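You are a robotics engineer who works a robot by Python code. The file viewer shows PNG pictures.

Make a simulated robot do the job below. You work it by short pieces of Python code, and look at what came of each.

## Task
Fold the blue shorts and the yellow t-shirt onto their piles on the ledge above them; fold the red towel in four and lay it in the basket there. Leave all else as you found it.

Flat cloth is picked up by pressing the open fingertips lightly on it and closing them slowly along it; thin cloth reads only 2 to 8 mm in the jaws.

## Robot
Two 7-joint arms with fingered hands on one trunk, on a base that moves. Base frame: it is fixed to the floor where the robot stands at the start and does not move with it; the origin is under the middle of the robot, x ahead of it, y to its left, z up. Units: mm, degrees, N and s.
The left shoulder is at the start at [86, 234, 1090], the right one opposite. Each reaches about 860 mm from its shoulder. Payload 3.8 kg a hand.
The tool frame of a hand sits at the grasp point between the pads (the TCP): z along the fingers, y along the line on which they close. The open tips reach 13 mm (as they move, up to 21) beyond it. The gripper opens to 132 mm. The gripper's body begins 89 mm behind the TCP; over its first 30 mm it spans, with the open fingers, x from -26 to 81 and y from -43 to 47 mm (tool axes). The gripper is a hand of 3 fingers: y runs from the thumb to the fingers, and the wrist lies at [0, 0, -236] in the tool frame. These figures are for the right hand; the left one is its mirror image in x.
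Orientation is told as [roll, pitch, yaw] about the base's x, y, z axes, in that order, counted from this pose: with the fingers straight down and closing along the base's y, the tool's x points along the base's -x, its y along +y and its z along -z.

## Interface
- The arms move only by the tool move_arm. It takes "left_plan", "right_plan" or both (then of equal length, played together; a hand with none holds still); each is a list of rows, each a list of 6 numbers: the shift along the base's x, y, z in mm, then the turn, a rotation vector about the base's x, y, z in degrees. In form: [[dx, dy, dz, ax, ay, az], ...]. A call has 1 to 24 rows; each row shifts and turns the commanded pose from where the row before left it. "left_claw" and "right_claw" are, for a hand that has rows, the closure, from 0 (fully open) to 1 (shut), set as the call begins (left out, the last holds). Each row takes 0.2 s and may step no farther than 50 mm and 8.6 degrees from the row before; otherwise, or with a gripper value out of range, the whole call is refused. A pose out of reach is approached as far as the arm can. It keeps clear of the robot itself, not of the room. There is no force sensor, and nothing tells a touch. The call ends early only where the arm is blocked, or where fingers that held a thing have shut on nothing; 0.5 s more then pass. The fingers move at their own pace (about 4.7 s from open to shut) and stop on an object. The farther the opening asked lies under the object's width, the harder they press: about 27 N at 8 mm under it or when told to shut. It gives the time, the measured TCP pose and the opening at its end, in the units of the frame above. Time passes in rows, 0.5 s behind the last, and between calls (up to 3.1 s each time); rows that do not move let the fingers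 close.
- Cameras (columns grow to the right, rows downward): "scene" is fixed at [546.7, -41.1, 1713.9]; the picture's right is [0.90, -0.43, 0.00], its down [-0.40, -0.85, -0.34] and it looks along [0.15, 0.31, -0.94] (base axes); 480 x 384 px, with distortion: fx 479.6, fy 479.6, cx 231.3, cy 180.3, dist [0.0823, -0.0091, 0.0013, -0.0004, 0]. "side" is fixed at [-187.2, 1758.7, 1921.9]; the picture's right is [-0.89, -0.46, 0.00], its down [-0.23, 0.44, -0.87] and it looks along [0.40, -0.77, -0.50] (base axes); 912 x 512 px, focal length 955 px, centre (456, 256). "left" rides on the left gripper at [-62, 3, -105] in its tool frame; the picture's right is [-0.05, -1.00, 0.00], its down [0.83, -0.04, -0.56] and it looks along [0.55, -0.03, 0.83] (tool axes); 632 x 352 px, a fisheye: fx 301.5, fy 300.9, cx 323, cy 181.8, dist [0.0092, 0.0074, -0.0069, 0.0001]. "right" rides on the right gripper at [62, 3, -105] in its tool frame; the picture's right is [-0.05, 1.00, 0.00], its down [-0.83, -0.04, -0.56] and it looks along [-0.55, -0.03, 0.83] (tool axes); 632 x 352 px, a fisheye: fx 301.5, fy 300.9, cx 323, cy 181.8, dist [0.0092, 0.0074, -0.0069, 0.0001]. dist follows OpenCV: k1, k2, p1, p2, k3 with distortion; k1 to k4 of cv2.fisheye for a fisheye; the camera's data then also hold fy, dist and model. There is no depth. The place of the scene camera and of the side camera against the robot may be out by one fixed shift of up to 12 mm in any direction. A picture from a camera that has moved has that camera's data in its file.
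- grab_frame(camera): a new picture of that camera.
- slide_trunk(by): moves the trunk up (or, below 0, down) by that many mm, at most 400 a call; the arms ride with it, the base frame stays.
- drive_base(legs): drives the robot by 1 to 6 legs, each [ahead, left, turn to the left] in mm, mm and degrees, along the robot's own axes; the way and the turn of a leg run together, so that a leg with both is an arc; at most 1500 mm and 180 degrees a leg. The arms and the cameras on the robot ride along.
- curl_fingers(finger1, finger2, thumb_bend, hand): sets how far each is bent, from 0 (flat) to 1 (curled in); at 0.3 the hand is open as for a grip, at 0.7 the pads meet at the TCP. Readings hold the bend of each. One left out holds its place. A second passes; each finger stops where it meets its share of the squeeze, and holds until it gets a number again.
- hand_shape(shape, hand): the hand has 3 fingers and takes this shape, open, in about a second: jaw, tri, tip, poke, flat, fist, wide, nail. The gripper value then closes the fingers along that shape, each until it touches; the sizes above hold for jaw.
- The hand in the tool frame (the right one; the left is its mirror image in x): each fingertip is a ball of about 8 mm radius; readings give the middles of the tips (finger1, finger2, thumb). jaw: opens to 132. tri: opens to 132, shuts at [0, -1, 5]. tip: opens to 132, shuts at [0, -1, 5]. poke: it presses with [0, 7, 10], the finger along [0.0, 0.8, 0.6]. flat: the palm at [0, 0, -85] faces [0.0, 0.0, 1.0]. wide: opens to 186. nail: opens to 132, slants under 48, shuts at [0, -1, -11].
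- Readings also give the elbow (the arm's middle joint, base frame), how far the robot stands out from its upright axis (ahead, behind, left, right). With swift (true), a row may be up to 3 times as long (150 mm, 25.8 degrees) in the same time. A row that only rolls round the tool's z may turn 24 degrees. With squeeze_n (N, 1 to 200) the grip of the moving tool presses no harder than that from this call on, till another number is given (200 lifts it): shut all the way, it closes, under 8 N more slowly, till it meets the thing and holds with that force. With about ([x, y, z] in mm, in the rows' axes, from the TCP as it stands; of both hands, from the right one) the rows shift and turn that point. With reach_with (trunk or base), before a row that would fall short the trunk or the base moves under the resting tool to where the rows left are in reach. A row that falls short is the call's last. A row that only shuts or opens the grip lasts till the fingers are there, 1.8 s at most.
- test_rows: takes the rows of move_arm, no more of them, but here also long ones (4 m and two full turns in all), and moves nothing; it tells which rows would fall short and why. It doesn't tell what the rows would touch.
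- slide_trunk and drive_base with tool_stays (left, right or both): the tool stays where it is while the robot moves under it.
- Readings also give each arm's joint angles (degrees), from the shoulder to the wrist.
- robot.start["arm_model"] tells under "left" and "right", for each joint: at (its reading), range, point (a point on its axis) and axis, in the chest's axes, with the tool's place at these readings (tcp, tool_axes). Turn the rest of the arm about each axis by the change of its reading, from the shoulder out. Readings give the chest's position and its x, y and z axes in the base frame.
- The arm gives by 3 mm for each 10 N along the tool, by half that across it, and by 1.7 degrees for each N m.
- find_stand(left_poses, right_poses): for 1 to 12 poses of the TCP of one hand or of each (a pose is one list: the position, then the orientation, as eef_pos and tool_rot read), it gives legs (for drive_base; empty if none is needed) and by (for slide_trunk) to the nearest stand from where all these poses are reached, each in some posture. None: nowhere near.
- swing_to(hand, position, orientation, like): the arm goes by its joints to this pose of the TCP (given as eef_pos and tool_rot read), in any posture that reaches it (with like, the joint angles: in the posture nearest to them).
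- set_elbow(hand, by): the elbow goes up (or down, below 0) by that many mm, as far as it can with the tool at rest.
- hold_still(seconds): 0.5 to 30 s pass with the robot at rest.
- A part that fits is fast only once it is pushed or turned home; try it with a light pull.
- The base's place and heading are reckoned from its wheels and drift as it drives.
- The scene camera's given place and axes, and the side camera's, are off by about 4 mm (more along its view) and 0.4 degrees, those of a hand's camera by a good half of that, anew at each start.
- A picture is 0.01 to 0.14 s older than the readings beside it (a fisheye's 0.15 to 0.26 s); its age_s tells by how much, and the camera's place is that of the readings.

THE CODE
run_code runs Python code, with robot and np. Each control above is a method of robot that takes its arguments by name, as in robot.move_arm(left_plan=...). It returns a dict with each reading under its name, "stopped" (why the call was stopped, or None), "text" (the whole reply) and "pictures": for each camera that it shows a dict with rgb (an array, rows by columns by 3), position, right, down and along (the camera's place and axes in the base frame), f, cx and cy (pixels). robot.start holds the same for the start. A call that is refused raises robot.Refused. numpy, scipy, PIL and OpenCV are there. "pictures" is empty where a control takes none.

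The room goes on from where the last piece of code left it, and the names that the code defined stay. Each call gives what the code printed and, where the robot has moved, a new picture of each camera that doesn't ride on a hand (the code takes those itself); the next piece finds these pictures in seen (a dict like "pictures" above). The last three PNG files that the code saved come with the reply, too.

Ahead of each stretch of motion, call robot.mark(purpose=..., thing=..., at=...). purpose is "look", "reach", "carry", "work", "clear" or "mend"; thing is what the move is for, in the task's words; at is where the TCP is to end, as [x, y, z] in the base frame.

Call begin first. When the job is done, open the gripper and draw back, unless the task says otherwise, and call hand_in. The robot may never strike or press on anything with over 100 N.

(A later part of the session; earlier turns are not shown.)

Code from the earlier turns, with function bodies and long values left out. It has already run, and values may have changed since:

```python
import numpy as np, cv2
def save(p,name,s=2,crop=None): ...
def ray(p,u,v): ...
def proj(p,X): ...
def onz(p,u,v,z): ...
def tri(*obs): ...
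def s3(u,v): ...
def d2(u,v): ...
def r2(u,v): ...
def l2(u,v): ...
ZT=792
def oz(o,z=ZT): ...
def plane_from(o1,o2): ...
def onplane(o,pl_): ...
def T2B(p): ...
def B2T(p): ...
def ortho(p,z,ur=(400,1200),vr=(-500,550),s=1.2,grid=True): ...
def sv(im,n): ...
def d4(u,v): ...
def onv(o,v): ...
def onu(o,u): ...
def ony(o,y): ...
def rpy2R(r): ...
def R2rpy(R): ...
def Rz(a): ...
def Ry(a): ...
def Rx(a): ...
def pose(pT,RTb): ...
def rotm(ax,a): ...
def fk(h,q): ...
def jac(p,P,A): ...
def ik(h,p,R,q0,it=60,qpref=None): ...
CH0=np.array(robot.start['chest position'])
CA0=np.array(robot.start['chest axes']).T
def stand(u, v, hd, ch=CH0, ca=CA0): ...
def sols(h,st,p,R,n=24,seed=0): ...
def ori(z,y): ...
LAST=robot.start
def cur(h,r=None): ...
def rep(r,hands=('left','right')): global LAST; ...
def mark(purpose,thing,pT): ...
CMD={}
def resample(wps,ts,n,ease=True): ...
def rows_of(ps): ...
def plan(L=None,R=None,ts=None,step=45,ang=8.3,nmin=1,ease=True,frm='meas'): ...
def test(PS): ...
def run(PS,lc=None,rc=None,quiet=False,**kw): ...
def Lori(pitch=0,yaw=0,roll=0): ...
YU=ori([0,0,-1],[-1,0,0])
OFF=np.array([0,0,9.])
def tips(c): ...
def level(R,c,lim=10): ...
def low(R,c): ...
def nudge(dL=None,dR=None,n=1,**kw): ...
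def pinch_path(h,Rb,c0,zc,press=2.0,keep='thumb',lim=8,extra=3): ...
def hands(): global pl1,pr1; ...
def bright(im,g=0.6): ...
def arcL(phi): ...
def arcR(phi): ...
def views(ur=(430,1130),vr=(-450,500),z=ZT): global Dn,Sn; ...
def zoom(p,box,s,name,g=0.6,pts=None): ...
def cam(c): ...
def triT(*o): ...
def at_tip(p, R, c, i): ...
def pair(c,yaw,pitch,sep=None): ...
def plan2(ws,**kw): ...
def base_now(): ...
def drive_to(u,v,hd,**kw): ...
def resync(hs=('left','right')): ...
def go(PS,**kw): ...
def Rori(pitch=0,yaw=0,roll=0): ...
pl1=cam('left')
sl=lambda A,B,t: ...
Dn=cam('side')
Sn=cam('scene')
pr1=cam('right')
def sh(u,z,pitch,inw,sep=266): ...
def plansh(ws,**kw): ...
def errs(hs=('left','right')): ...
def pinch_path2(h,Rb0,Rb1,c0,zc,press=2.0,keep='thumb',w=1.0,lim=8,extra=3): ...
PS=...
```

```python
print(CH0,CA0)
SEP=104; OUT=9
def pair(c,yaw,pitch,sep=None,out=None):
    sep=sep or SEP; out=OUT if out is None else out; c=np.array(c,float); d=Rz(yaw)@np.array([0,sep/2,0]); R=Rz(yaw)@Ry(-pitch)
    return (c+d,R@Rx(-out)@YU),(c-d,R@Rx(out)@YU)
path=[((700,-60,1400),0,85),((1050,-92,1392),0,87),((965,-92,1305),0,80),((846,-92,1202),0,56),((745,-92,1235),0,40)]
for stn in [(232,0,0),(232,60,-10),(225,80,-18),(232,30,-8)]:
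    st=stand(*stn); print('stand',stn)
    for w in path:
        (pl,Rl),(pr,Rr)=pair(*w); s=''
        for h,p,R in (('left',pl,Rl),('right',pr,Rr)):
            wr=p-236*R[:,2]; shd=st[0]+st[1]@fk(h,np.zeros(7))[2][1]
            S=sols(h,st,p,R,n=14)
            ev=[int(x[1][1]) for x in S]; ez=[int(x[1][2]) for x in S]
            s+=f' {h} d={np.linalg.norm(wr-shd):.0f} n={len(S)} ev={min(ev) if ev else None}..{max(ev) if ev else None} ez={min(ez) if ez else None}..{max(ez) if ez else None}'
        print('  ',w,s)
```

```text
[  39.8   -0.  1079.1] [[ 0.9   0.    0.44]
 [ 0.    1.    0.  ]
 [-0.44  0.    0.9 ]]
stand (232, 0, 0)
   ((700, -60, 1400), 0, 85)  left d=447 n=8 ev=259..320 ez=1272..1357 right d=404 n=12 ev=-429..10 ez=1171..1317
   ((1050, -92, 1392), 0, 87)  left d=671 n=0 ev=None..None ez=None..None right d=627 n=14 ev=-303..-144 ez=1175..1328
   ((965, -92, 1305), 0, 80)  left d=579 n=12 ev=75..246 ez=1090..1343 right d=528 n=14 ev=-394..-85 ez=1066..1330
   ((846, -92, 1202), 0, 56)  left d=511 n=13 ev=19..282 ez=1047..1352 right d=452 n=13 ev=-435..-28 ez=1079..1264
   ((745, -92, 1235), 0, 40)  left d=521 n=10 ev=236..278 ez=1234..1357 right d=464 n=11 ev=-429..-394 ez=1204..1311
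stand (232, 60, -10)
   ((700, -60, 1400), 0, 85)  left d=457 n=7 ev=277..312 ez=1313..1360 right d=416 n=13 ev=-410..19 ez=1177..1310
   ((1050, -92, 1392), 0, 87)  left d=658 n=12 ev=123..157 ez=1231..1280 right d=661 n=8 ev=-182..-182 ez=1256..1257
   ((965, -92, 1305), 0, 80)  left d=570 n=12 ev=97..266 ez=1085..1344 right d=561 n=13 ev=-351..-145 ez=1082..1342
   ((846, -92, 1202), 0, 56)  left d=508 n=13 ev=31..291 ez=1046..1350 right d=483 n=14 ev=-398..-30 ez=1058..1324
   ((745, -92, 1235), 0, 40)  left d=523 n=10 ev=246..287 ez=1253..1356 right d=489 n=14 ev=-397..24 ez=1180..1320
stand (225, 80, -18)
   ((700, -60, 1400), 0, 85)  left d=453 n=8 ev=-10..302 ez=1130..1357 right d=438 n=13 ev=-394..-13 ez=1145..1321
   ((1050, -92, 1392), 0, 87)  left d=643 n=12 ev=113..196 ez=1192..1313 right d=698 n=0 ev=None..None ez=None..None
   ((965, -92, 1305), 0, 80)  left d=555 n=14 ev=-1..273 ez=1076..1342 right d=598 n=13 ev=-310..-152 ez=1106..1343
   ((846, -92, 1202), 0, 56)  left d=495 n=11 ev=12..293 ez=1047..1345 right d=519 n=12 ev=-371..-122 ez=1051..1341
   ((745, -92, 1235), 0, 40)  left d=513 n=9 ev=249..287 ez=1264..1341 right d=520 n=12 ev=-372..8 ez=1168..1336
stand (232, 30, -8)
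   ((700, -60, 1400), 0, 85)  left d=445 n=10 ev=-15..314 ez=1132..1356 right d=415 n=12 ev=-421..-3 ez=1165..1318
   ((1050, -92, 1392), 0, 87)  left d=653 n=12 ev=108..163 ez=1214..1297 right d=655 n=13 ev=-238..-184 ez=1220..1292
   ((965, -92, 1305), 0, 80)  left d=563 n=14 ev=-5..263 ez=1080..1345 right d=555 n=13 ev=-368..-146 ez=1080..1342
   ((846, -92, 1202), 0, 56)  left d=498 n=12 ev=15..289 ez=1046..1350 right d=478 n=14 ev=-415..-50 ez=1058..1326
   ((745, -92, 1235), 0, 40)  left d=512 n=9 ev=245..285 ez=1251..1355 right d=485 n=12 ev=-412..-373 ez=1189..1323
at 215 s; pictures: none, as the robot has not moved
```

```python
P=fk('right',np.array([90,40,-90,60,-90,40,0.]))[2]; print(P.round(0))
Ls=[np.linalg.norm(P[3]-P[1]),np.linalg.norm(P[5]-P[3])]; print(Ls)
def worst(stn,w,h='right'):
    st=stand(*stn); (pl,Rl),(pr,Rr)=pair(*w); p,R=(pr,Rr) if h=='right' else (pl,Rl)
    shd=st[0]+st[1]@fk(h,np.zeros(7))[2][1]; wr=p-236*R[:,2]; d=np.linalg.norm(wr-shd); n=(wr-shd)/d
    a=(Ls[0]**2-Ls[1]**2+d*d)/(2*d); r=np.sqrt(max(Ls[0]**2-a*a,0))
    return d,(shd+a*n)[1]-r*np.sqrt(1-n[1]**2)
res=[]
for u in (232,):
  for v in range(20,150,10):
    for hd in range(-20,8,2):
        s=(u,v,hd); deep=((1038,-92,1385),0,88)
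        dl=worst(s,deep,'left')[0]; dr=worst(s,deep)[0]
        e=min(worst(s,w)[1] for w in path[2:4]); e2=worst(s,((770,-92,1235),0,45))[1]
        if max(dl,dr)<660: res.append((round(e),round(e2),s,round(dl),round(dr)))
for x in sorted(res)[::-1][:12]: print(x)
```

```text
[[  20. -174.    0.]
 [  40. -237.   19.]
 [ 130. -273.   31.]
 [ 349. -330.   48.]
 [ 443. -298.   38.]
 [ 604. -181.    2.]
 [ 638. -167.  -39.]]
[np.float64(323.7282931963664), np.float64(299.10692383660285)]
(-357, -355, (232, 100, -12), 655, 653)
(-362, -360, (232, 90, -12), 650, 653)
(-366, -364, (232, 90, -10), 658, 645)
(-367, -365, (232, 80, -12), 646, 653)
(-371, -369, (232, 80, -10), 653, 645)
(-372, -370, (232, 70, -12), 641, 653)
(-376, -374, (232, 70, -10), 648, 645)
(-376, -375, (232, 60, -12), 636, 653)
(-380, -378, (232, 70, -8), 656, 638)
(-381, -379, (232, 60, -10), 644, 645)
(-381, -379, (232, 50, -12), 632, 653)
(-385, -382, (232, 60, -8), 651, 638)
at 215 s; pictures: none, as the robot has not moved
```

```python
p,R,P,A=fk('right',np.array([90,40,-90,60,-90,40,0.])); print(((P-p)@R).round(0)[4:])
st=stand(*base_now()); print('shoulder',st[0]+st[1]@fk('right',np.zeros(7))[2][1], B2T(LAST['chest position'])+OFF, st[0])
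for stn in [(232,100,-12),(232,85,-12),(232,70,-11)]:
    st=stand(*stn); print('stand',stn)
    for w in [((740,-30,1390),0,85),((900,-92,1390),0,86),((1038,-92,1385),0,88),((965,-92,1305),0,80),((846,-92,1202),0,56),((770,-92,1235),0,45)]:
        (pl,Rl),(pr,Rr)=pair(*w); s=''
        for h,p,R in (('left',pl,Rl),('right',pr,Rr)):
            S=sols(h,st,p,R,n=16)
            ev=[int(x[1][1]) for x in S]; q4=[int(x[0][3]) for x in S]
            s+=f' {h} n={len(S)} ev={min(ev) if ev else None}..{max(ev) if ev else None} q4={min(q4) if ev else None}..{max(q4) if ev else None}'
        print('  ',w,s)
```

```text
[[   0.  130. -391.]
 [   0.    0. -236.]
 [   0.    0. -181.]]
shoulder [ 259.45  -68.77 1070.25] [ 244.48  175.66 1088.4 ] [ 241.99  174.24 1079.1 ]
stand (232, 100, -12)
   ((740, -30, 1390), 0, 85)  left n=10 ev=33..349 q4=104..105 right n=15 ev=-370..41 q4=111..112
   ((900, -92, 1390), 0, 86)  left n=13 ev=37..273 q4=72..73 right n=14 ev=-343..-40 q4=80..82
   ((1038, -92, 1385), 0, 88)  left n=13 ev=121..183 q4=26..26 right n=16 ev=-216..-128 q4=27..30
   ((965, -92, 1305), 0, 80)  left n=13 ev=49..268 q4=67..68 right n=13 ev=-325..-142 q4=72..74
   ((846, -92, 1202), 0, 56)  left n=13 ev=60..292 q4=87..88 right n=14 ev=-375..9 q4=96..97
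   ((770, -92, 1235), 0, 45)  left n=9 ev=245..289 q4=84..85 right n=15 ev=-375..34 q4=95..97
stand (232, 85, -12)
   ((740, -30, 1390), 0, 85)  left n=12 ev=18..349 q4=106..107 right n=15 ev=-375..26 q4=110..112
   ((900, -92, 1390), 0, 86)  left n=12 ev=24..273 q4=75..76 right n=14 ev=-351..-47 q4=81..82
   ((1038, -92, 1385), 0, 88)  left n=13 ev=99..195 q4=34..34 right n=16 ev=-219..-134 q4=28..29
   ((965, -92, 1305), 0, 80)  left n=13 ev=36..268 q4=70..72 right n=13 ev=-333..-144 q4=73..74
   ((846, -92, 1202), 0, 56)  left n=13 ev=45..292 q4=89..91 right n=14 ev=-383..-4 q4=96..98
   ((770, -92, 1235), 0, 45)  left n=10 ev=246..289 q4=87..88 right n=14 ev=-383..27 q4=96..97
stand (232, 70, -11)
   ((740, -30, 1390), 0, 85)  left n=12 ev=8..349 q4=107..109 right n=15 ev=-381..15 q4=111..112
   ((900, -92, 1390), 0, 86)  left n=13 ev=13..272 q4=76..77 right n=14 ev=-361..-57 q4=82..83
   ((1038, -92, 1385), 0, 88)  left n=13 ev=87..196 q4=37..37 right n=14 ev=-238..-132 q4=33..33
   ((965, -92, 1305), 0, 80)  left n=13 ev=20..267 q4=72..73 right n=13 ev=-343..-145 q4=74..75
   ((846, -92, 1202), 0, 56)  left n=13 ev=35..291 q4=91..92 right n=14 ev=-391..-12 q4=97..99
   ((770, -92, 1235), 0, 45)  left n=10 ev=245..289 q4=89..90 right n=14 ev=-392..22 q4=97..98
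at 215 s; pictures: none, as the robot has not moved
```

```python
c0=.38
mark('reach','yellow t-shirt',(730,249,812))
(_,RbL),(_,RbR)=pair((0,0,0),0,0)
RL=level(RbL,c0,8); RR=level(RbR,c0,8)
L0=CMD['left'][1]; R_0=CMD['right'][1]
PS=plan(L=[((620,260,895),sl(L0,RL,.4)),((705,305,870),sl(L0,RL,.85)),((729,303,835),RL)],
        R=[((790,115,885),sl(R_0,RR,.4)),((742,170,870),sl(R_0,RR,.85)),((732,197,840),RR)],frm='cmd')
r=go(PS,lc=c0,rc=c0)
hands()
sv(np.hstack([ortho(pl1,ZT+8,(480,1000),(50,450),1.6),ortho(pr1,ZT+8,(480,1000),(50,450),1.6)]),'o2.png')
```

```text
14 rows: every row is in reach
left T [728.5 302.9 834.6] z [-0.03, -0.15, -0.99] y [-1.0, -0.0, 0.03] open 79.0 elbow [ 567.  570. 1157.] q [120, 62, -98, 98, -73, 65, 57]
right T [731.4 196.8 840.1] z [-0.03, 0.15, -0.99] y [-1.0, 0.0, 0.03] open 79.3 elbow [ 606.  -89. 1171.] q [128, 38, -102, 85, -66, 62, 66]
t 218.6 base [141.6, 226.3, 17.1] chest [182.0, 240.5, 1078.2]
at 219 s; pictures: scene, side, hands.png, o2.png
```

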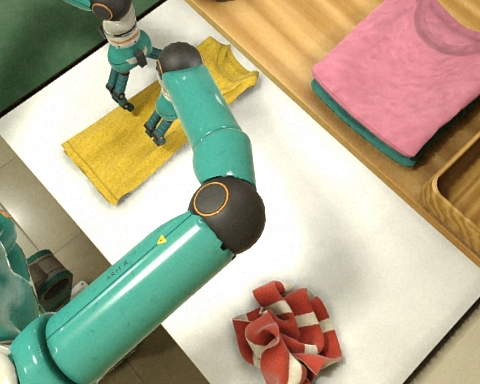

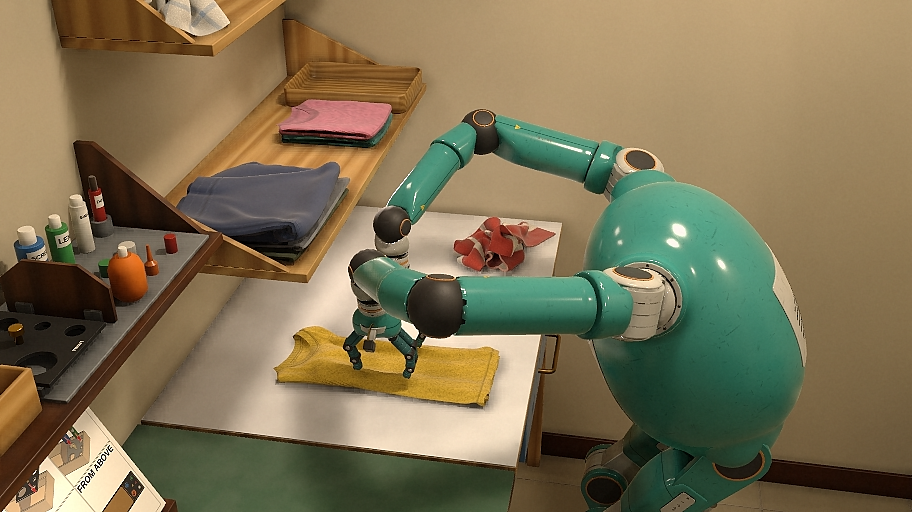

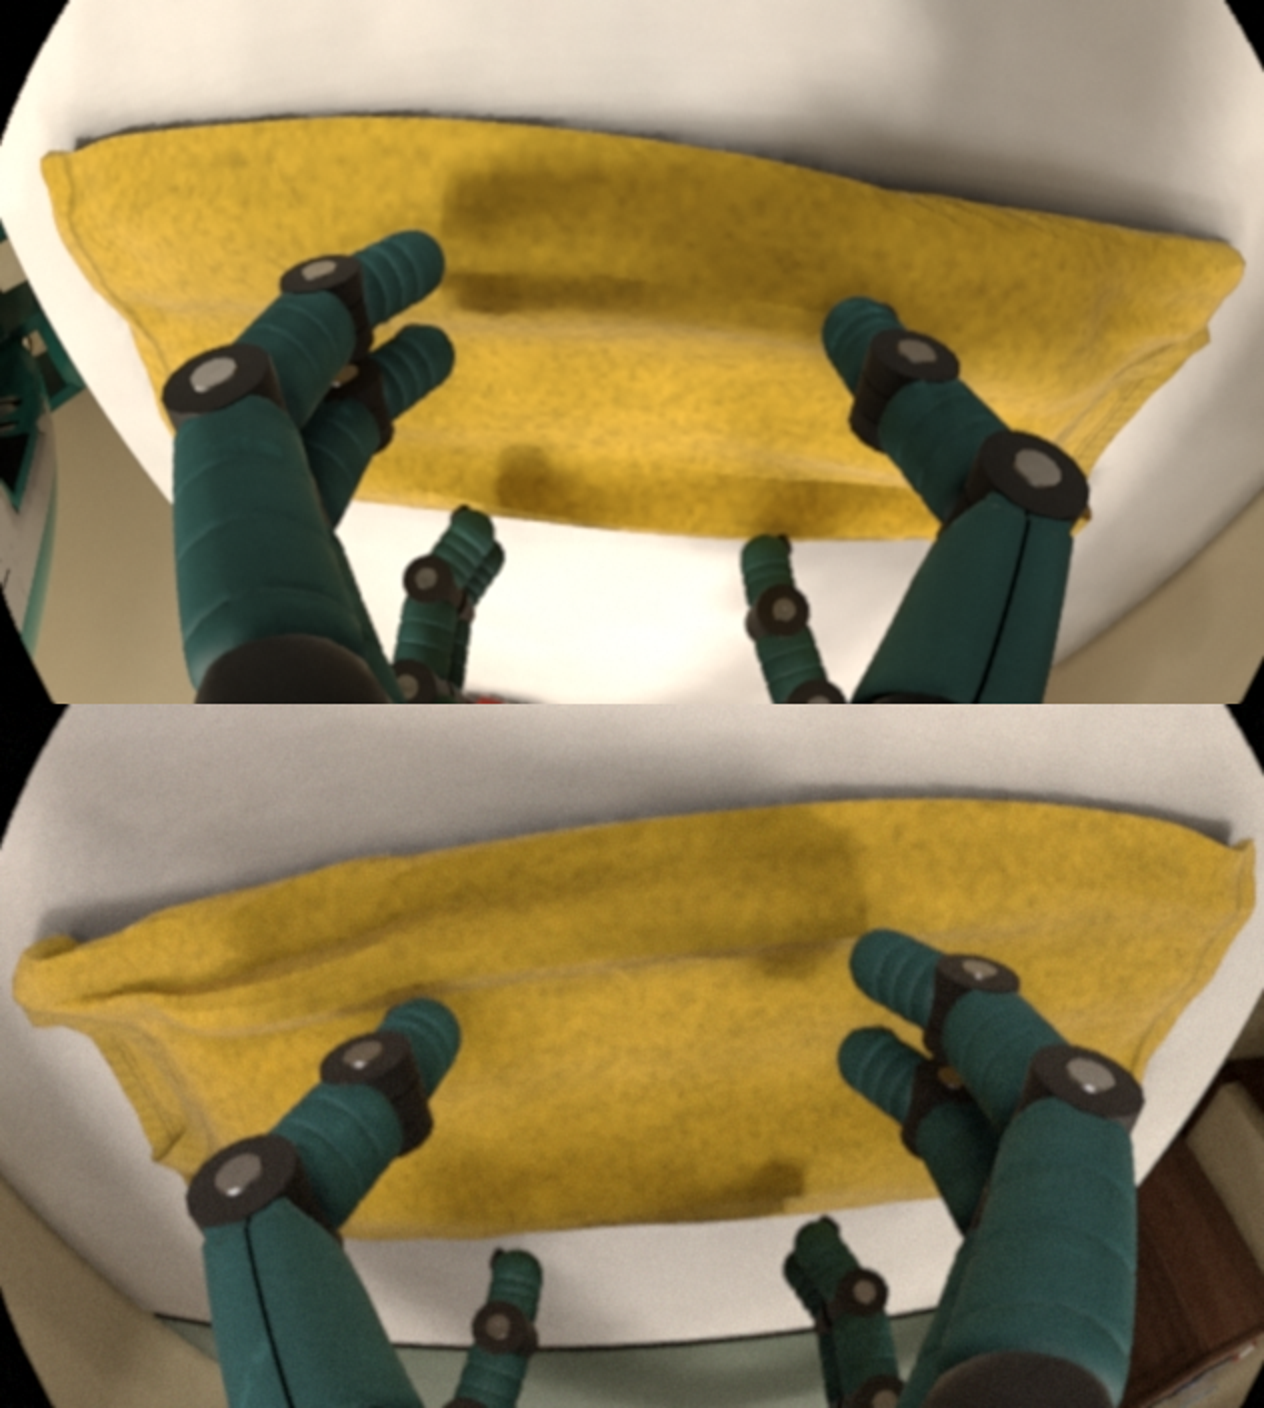

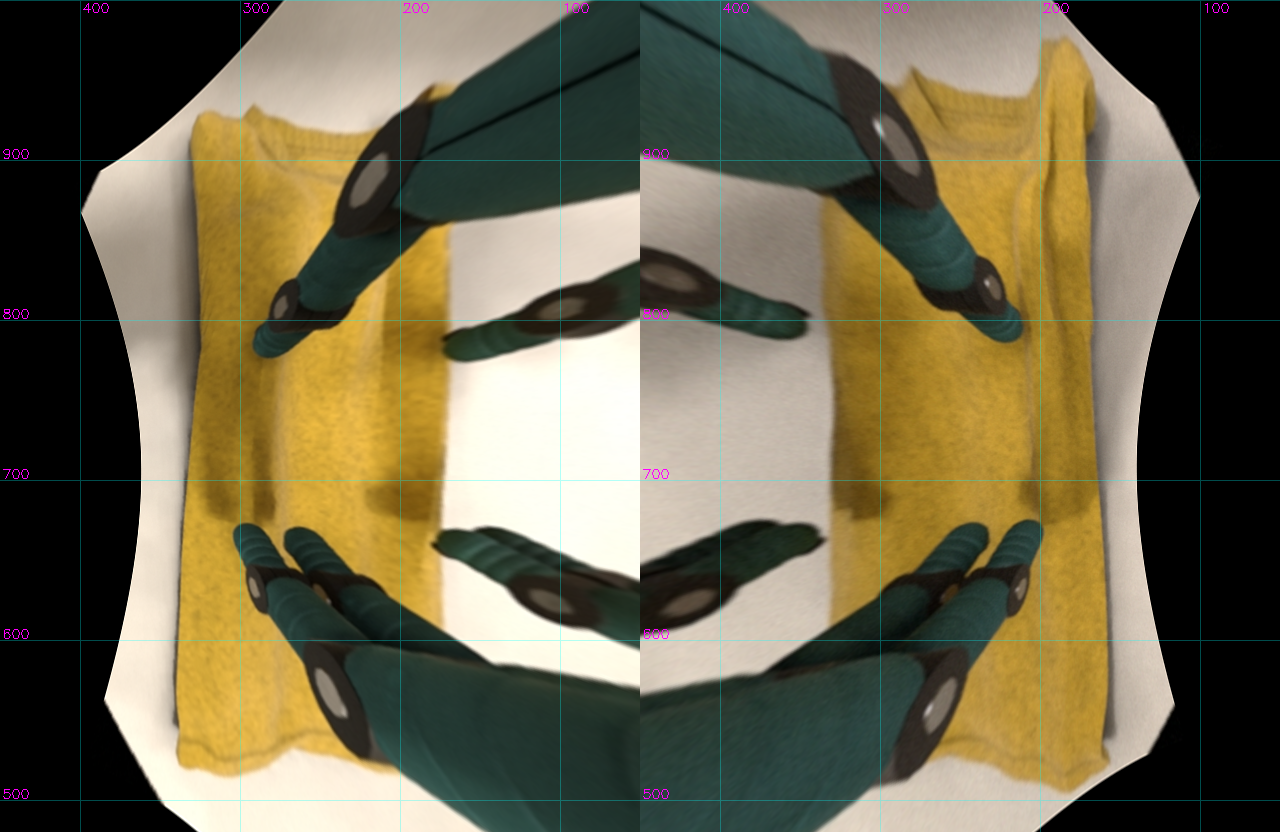

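```python
PS=plan(L=[((725,301,792+low(RL,c0)),RL)],R=[((729,195,797.5+low(RR,c0)),RR)],frm='cmd',step=10)
run(PS,quiet=True); errs()
```

```text
left err [-0.6  0.3 -0.1] underside 791.8 [[-12.1, 47.7, 5.3], [11.3, 49.3, 4.5], [0.3, -50.2, 4.0]] 79.0
right err [-0.   0.1  0.5] underside 798.0 [[12.0, 49.0, 4.7], [-12.0, 48.3, 4.8], [0.0, -49.8, 4.1]] 79.3
at 220 s; pictures: scene, side
```

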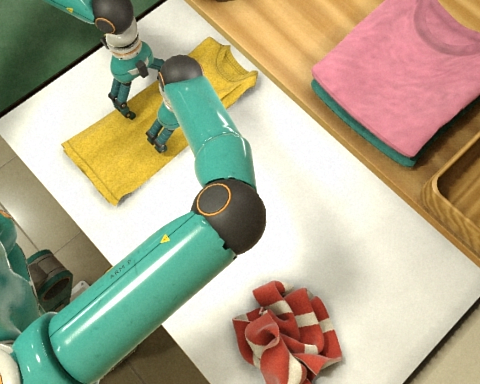

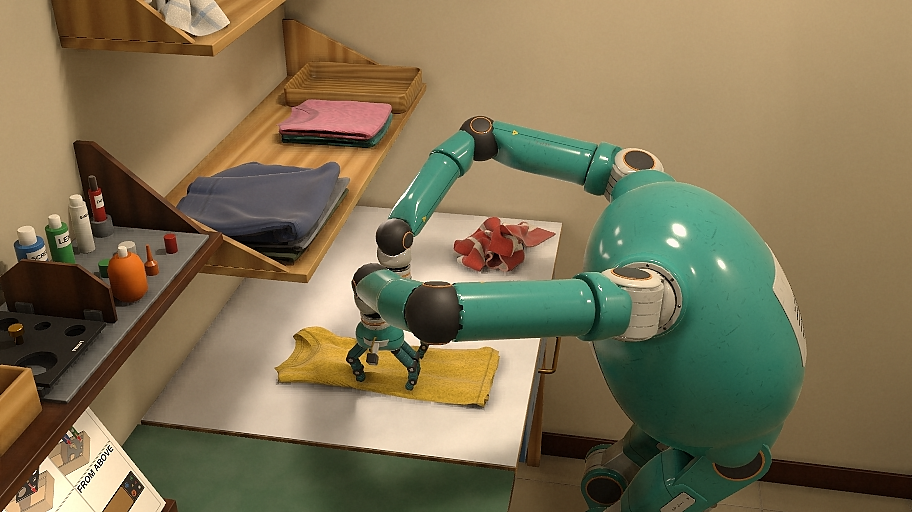

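```python
nudge(dL=(0,0,-3.5),dR=(0,0,-3)); errs()
```

```text
left cmd [725. 301. 802.] err [-0.7  0.2  1.5] rot [ 0.1 -0.  -0.1] [[-12.1, 47.7, 5.3], [11.3, 49.3, 4.5], [0.3, -50.2, 4.0]] 81.1
right cmd [729. 195. 808.] err [-0.  -0.3  2.7] rot [-0.1 -0.2 -0.1] [[12.0, 49.0, 4.7], [-12.0, 48.3, 4.8], [0.0, -49.8, 4.1]] 80.6
left err [-0.7  0.2  1.5] underside 789.9 [[-12.1, 47.7, 5.3], [11.3, 49.3, 4.5], [0.3, -50.2, 4.0]] 81.1
right err [-0.  -0.3  2.7] underside 797.3 [[12.0, 49.0, 4.7], [-12.0, 48.3, 4.8], [0.0, -49.8, 4.1]] 80.6
at 220 s; pictures: scene, side
```

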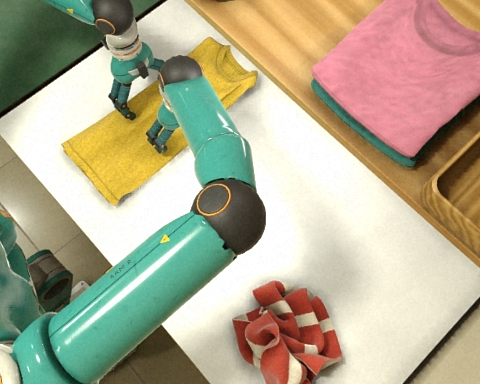

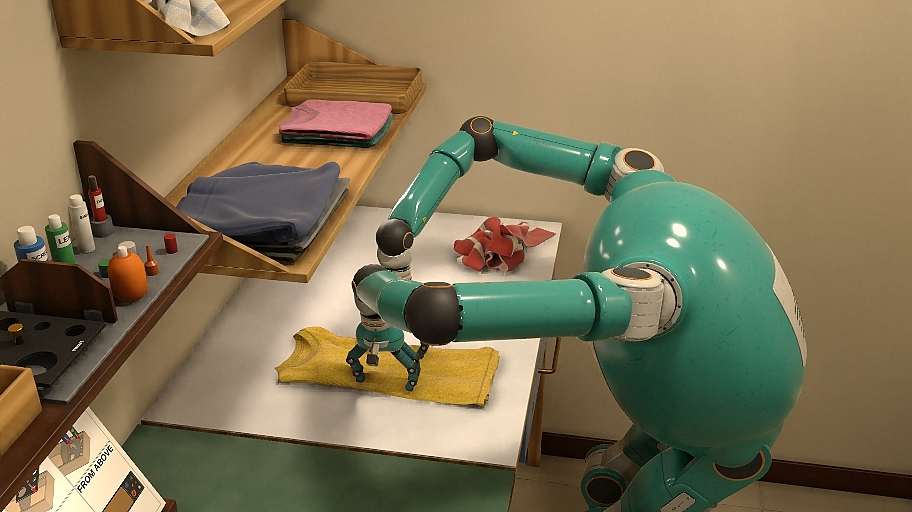

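```python
mark('work','yellow t-shirt',(727,248,805))
psR=pinch_path2('right',RbR,RbR,c0,797.3,press=2.2,keep='mid',lim=6)
psL=pinch_path2('left',RbL,RbL,c0,789.9,press=2.2,keep='mid',lim=6)
r=run({'left':psL,'right':psR},lc=1,rc=1); errs(); hands()
```

```text
left T [723.8 300.8 804.8] z [-0.1, -0.16, -0.98] y [-0.99, -0.0, 0.1] open 1.6 elbow [ 575.  560. 1138.] q [116, 59, -98, 94, -70, 65, 54]
right T [727.9 195.6 813.2] z [-0.1, 0.16, -0.98] y [-1.0, 0.0, 0.1] open 4.9 elbow [ 610.  -85. 1146.] q [124, 37, -102, 81, -64, 63, 62]
t 224.5 base [141.6, 226.3, 17.1] chest [181.3, 240.1, 1078.2]
left err [-1.2 -0.2  3. ] underside 790.2 [[-11.7, 7.3, 5.6], [11.8, 7.0, 6.5], [-0.1, -15.8, 5.1]] 1.6
right err [-1.1  0.6  4. ] underside 797.2 [[12.5, 6.2, 6.7], [-11.1, 2.9, 6.7], [-0.5, -22.1, 5.2]] 4.9
at 225 s; pictures: scene, side, hands.png
```

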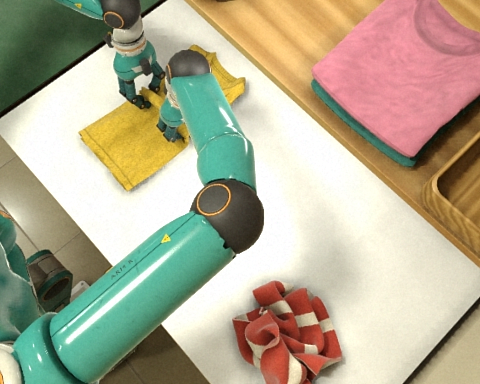

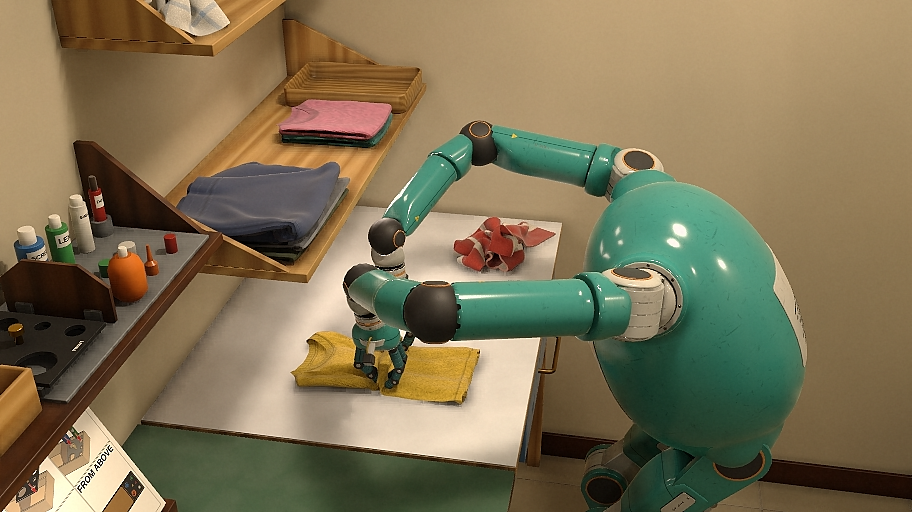

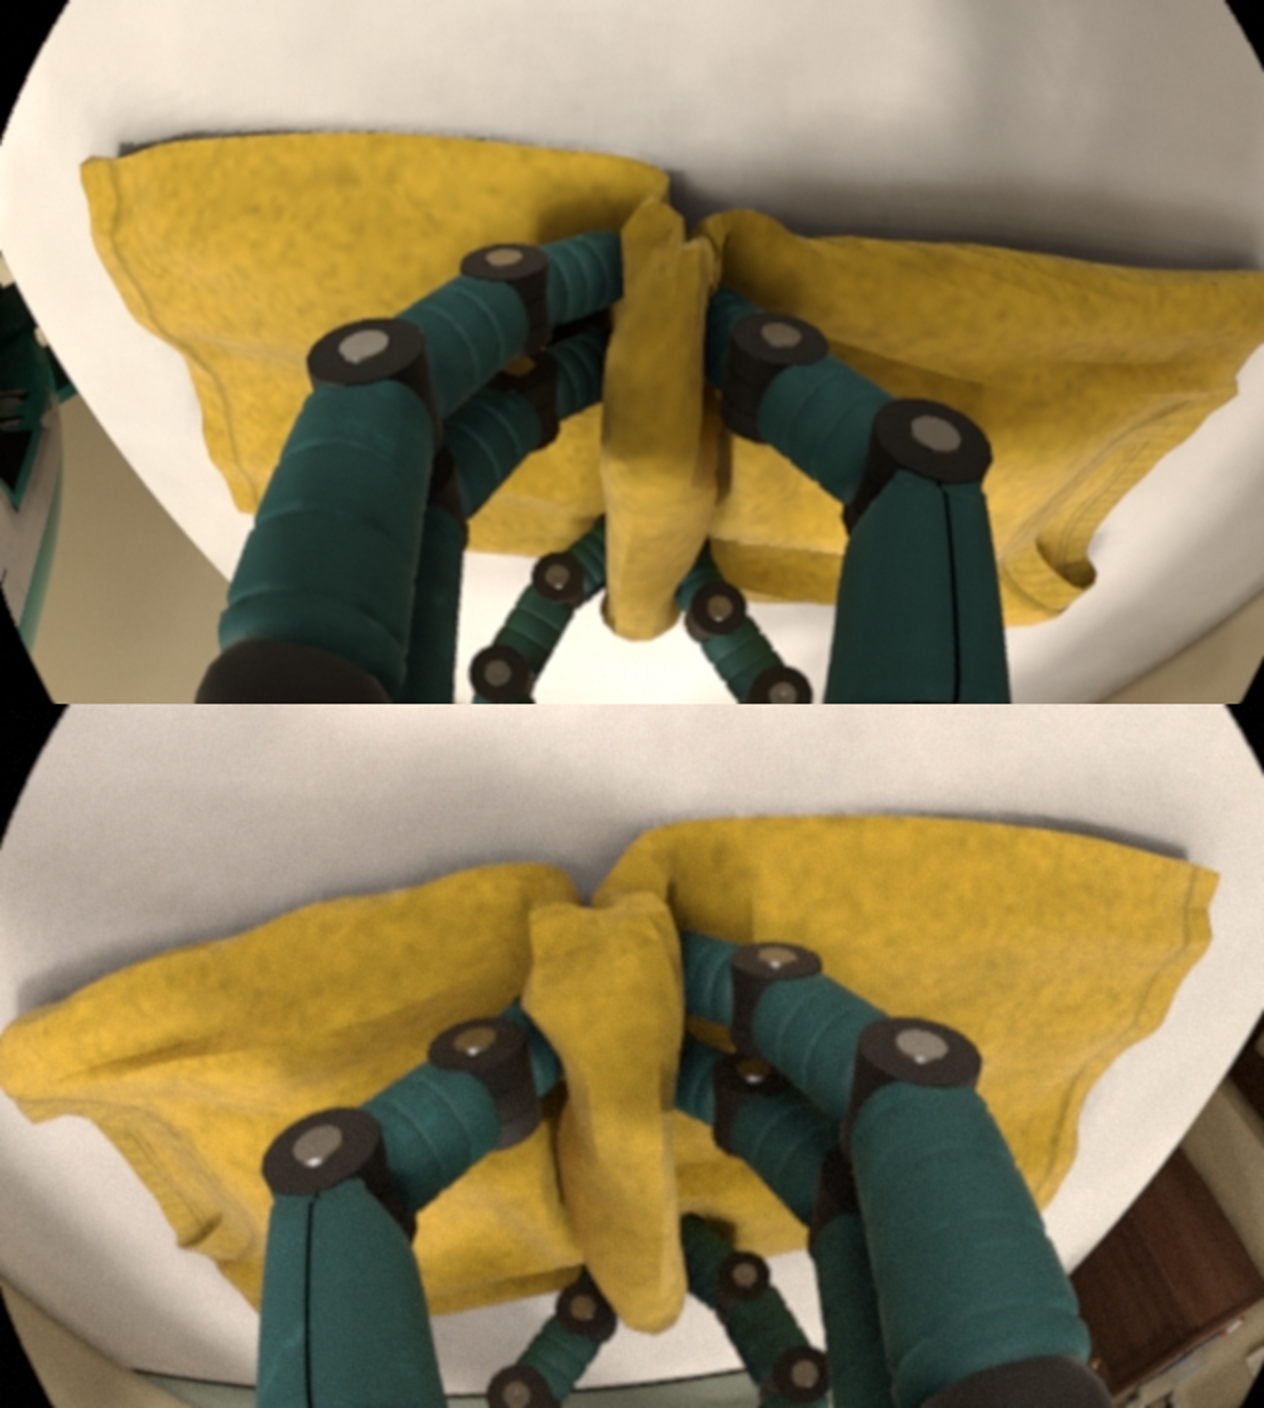

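```python
SEP=106; DLR=np.array([-2,0,-3.])
def pair(c,yaw,pitch,sep=None,out=None):
    sep=sep or SEP; out=OUT if out is None else out; c=np.array(c,float); d=Rz(yaw)@np.array([0,sep/2,0])+DLR; R=Rz(yaw)@Ry(-pitch)
    return (c+d,R@Rx(-out)@YU),(c-d,R@Rx(out)@YU)
mark('carry','yellow t-shirt',(846,-92,1202))
PS=plan2([((725,248,880),0,0),((720,248,970),0,10),((712,245,1040),0,24)],step=25)
go(PS); views(); hands()
zoom(Dn,(280,180,520,420),4.5,'z1.png',g=.8)
```

```text
12 rows: every row is in reach
left T [ 708.9  298.8 1036.9] z [0.4, -0.16, -0.9] y [-0.91, -0.0, -0.41] open 2.3 elbow [ 494.  610. 1251.] q [142, 76, -91, 120, -82, 71, 74]
right T [ 713.6  192.1 1043.6] z [0.4, 0.16, -0.9] y [-0.91, 0.0, -0.41] open 6.5 elbow [ 536. -129. 1302.] q [152, 51, -99, 106, -78, 65, 84]
t 227.8 base [141.6, 226.3, 17.1] chest [182.2, 240.5, 1078.7]
at 230 s; pictures: scene, side, o1.png, hands.png, z1.png
```

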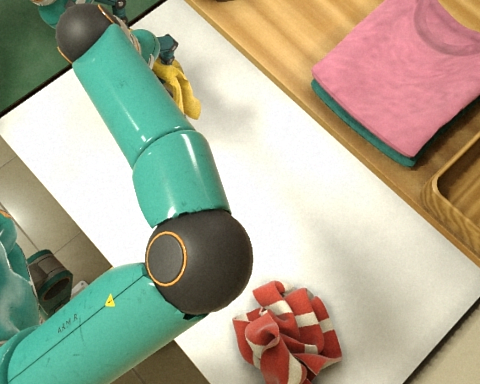

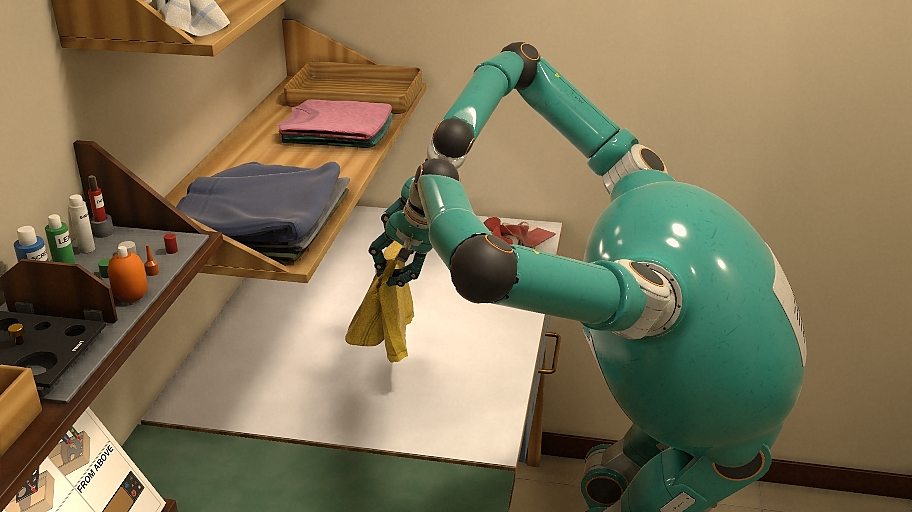

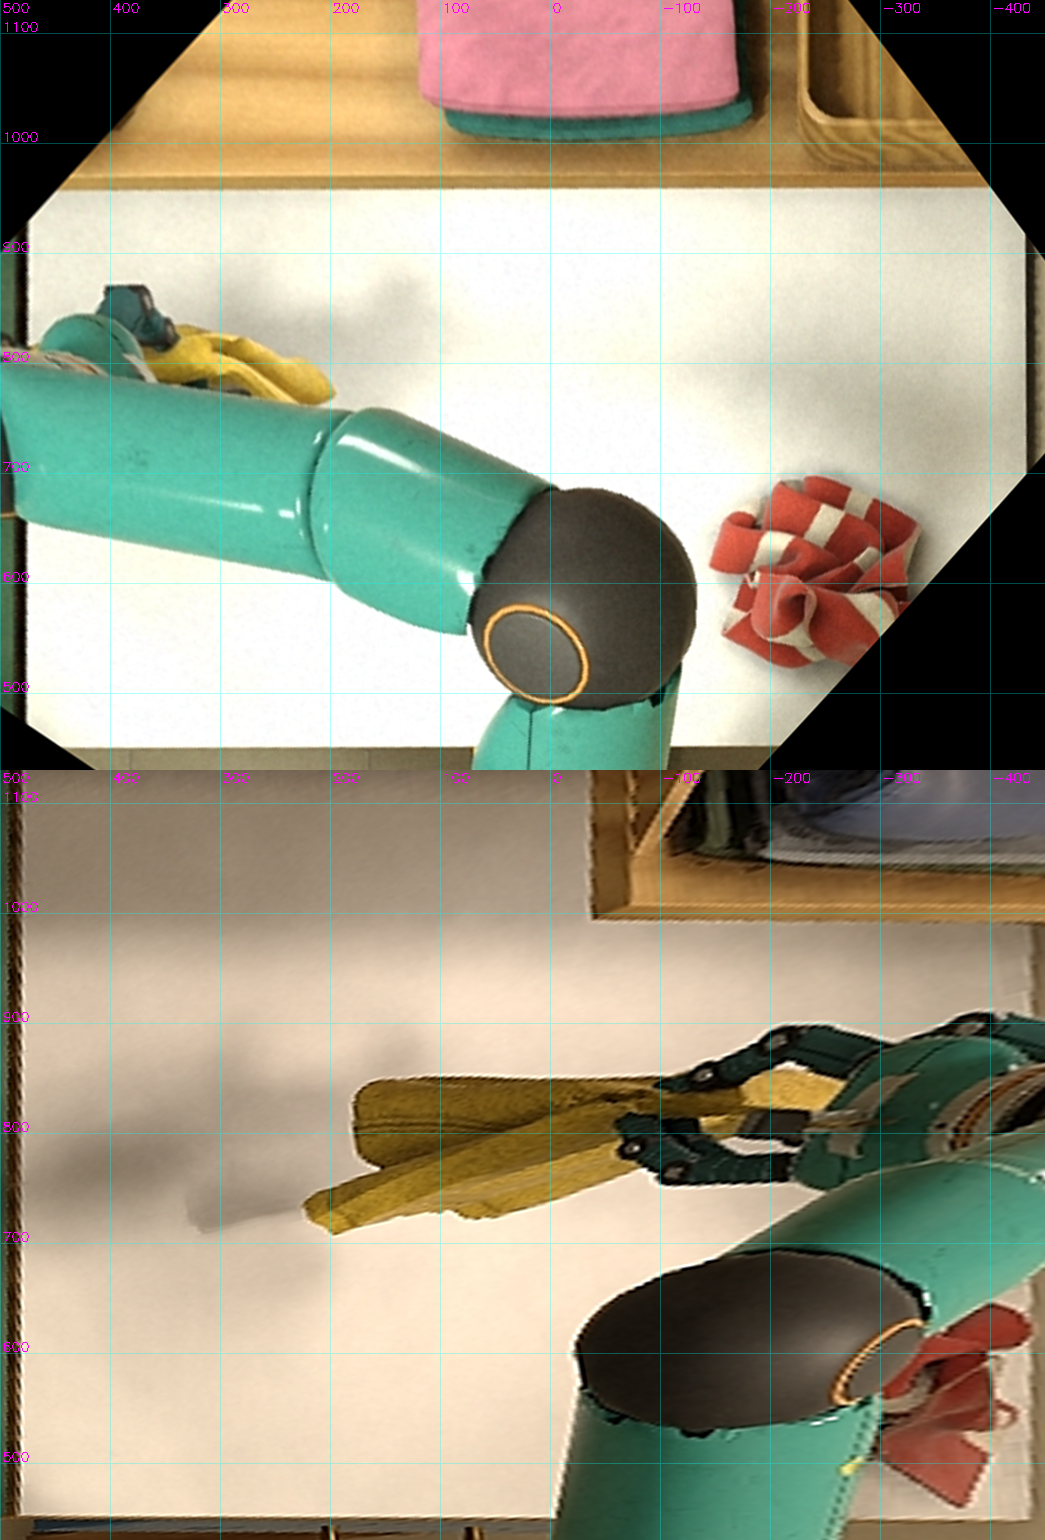

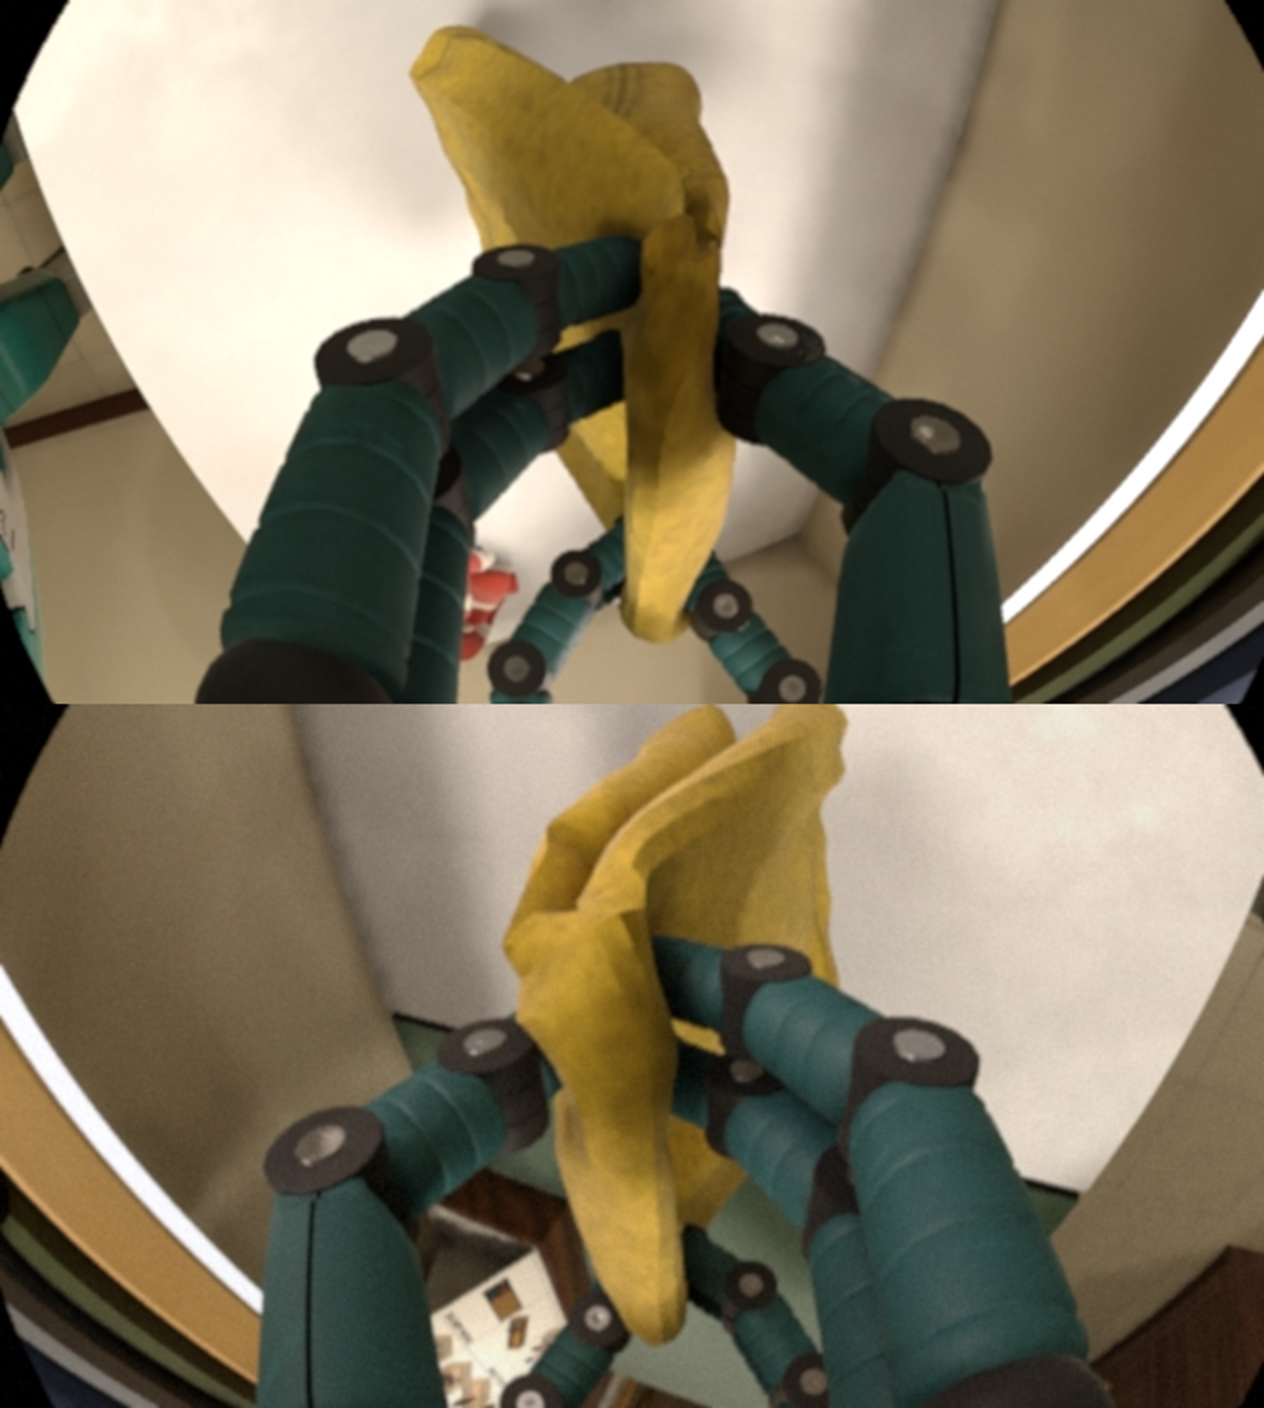

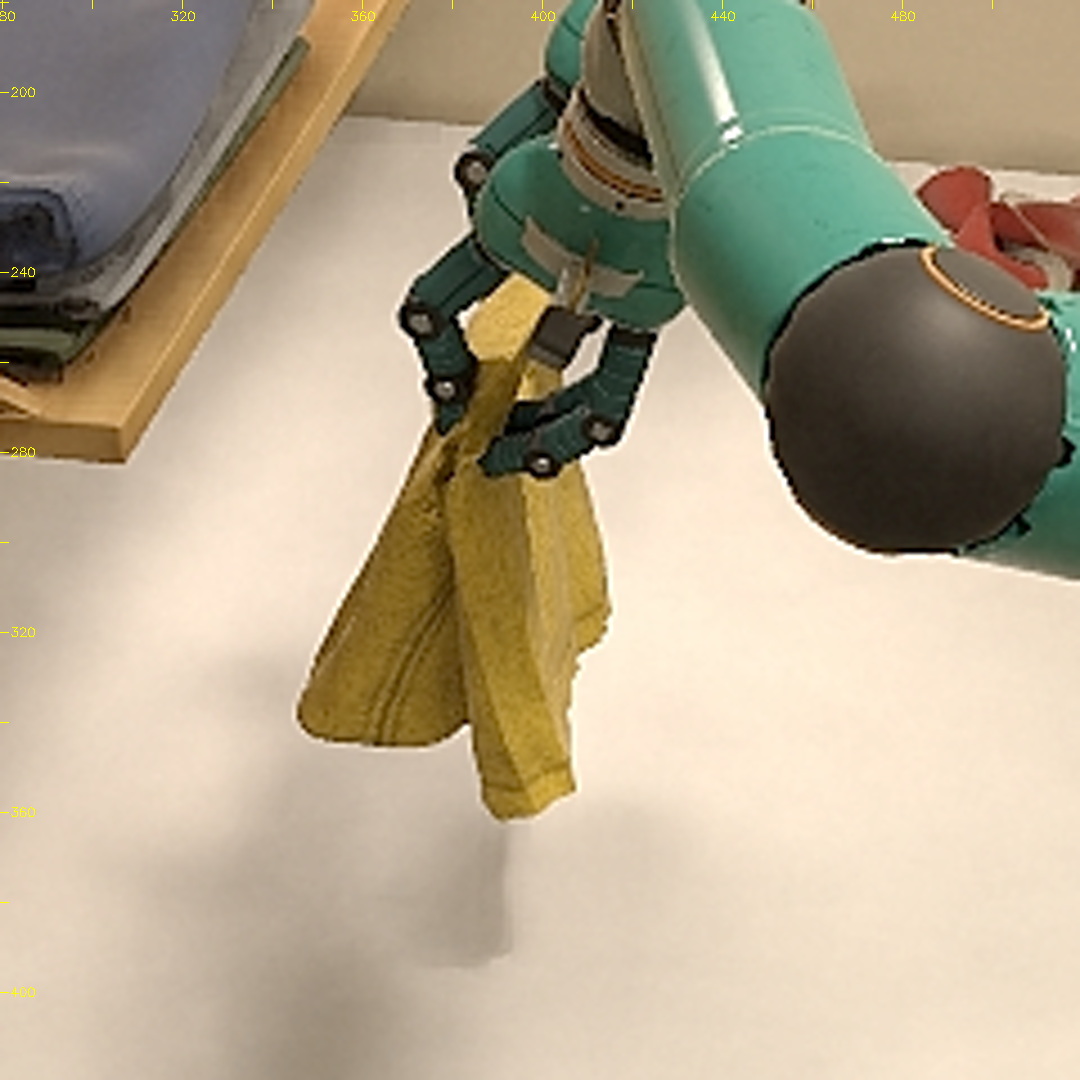

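```python
PS=plan2([((685,232,1115),1,38),((665,190,1230),5,58),((680,140,1335),10,74),((700,120,1385),12,80)],step=38)
r=go(PS)
if r is not None and not r['stopped']:
    drive_to(230,105,-12)
views(); hands()
zoom(Dn,(300,0,560,260),4,'z1.png',g=.8)
```

```text
13 rows: every row is in reach
left T [ 686.1  172.1 1381.8] z [0.98, 0.05, -0.17] y [-0.17, -0.04, -0.98] open 2.3 elbow [ 488.  450. 1359.] q [164, 47, -72, 103, -118, 104, 86]
right T [ 712.3   67.3 1388. ] z [0.92, 0.35, -0.17] y [-0.17, -0.04, -0.98] open 6.5 elbow [ 460. -271. 1277.] q [148, 79, -59, 115, -107, 73, 60]
t 232.9 base [141.6, 226.3, 17.1] chest [182.2, 240.5, 1078.5]
left T [ 701.7    4.2 1381.9] z [0.97, -0.15, -0.17] y [-0.17, -0.0, -0.98] open 2.3 elbow [ 565.  318. 1359.] q [164, 47, -72, 103, -118, 104, 86]
right T [ 705.9 -103.3 1387.5] z [0.97, 0.15, -0.18] y [-0.18, 0.0, -0.98] open 6.5 elbow [ 389. -381. 1277.] q [148, 79, -59, 115, -107, 73, 60]
t 234.6 base [190.8, 172.4, 5.4] chest [229.7, 174.8, 1078.5]
base T [233.2 108.3 -11.8]
at 236 s; pictures: scene, side, o1.png, hands.png, z1.png
```

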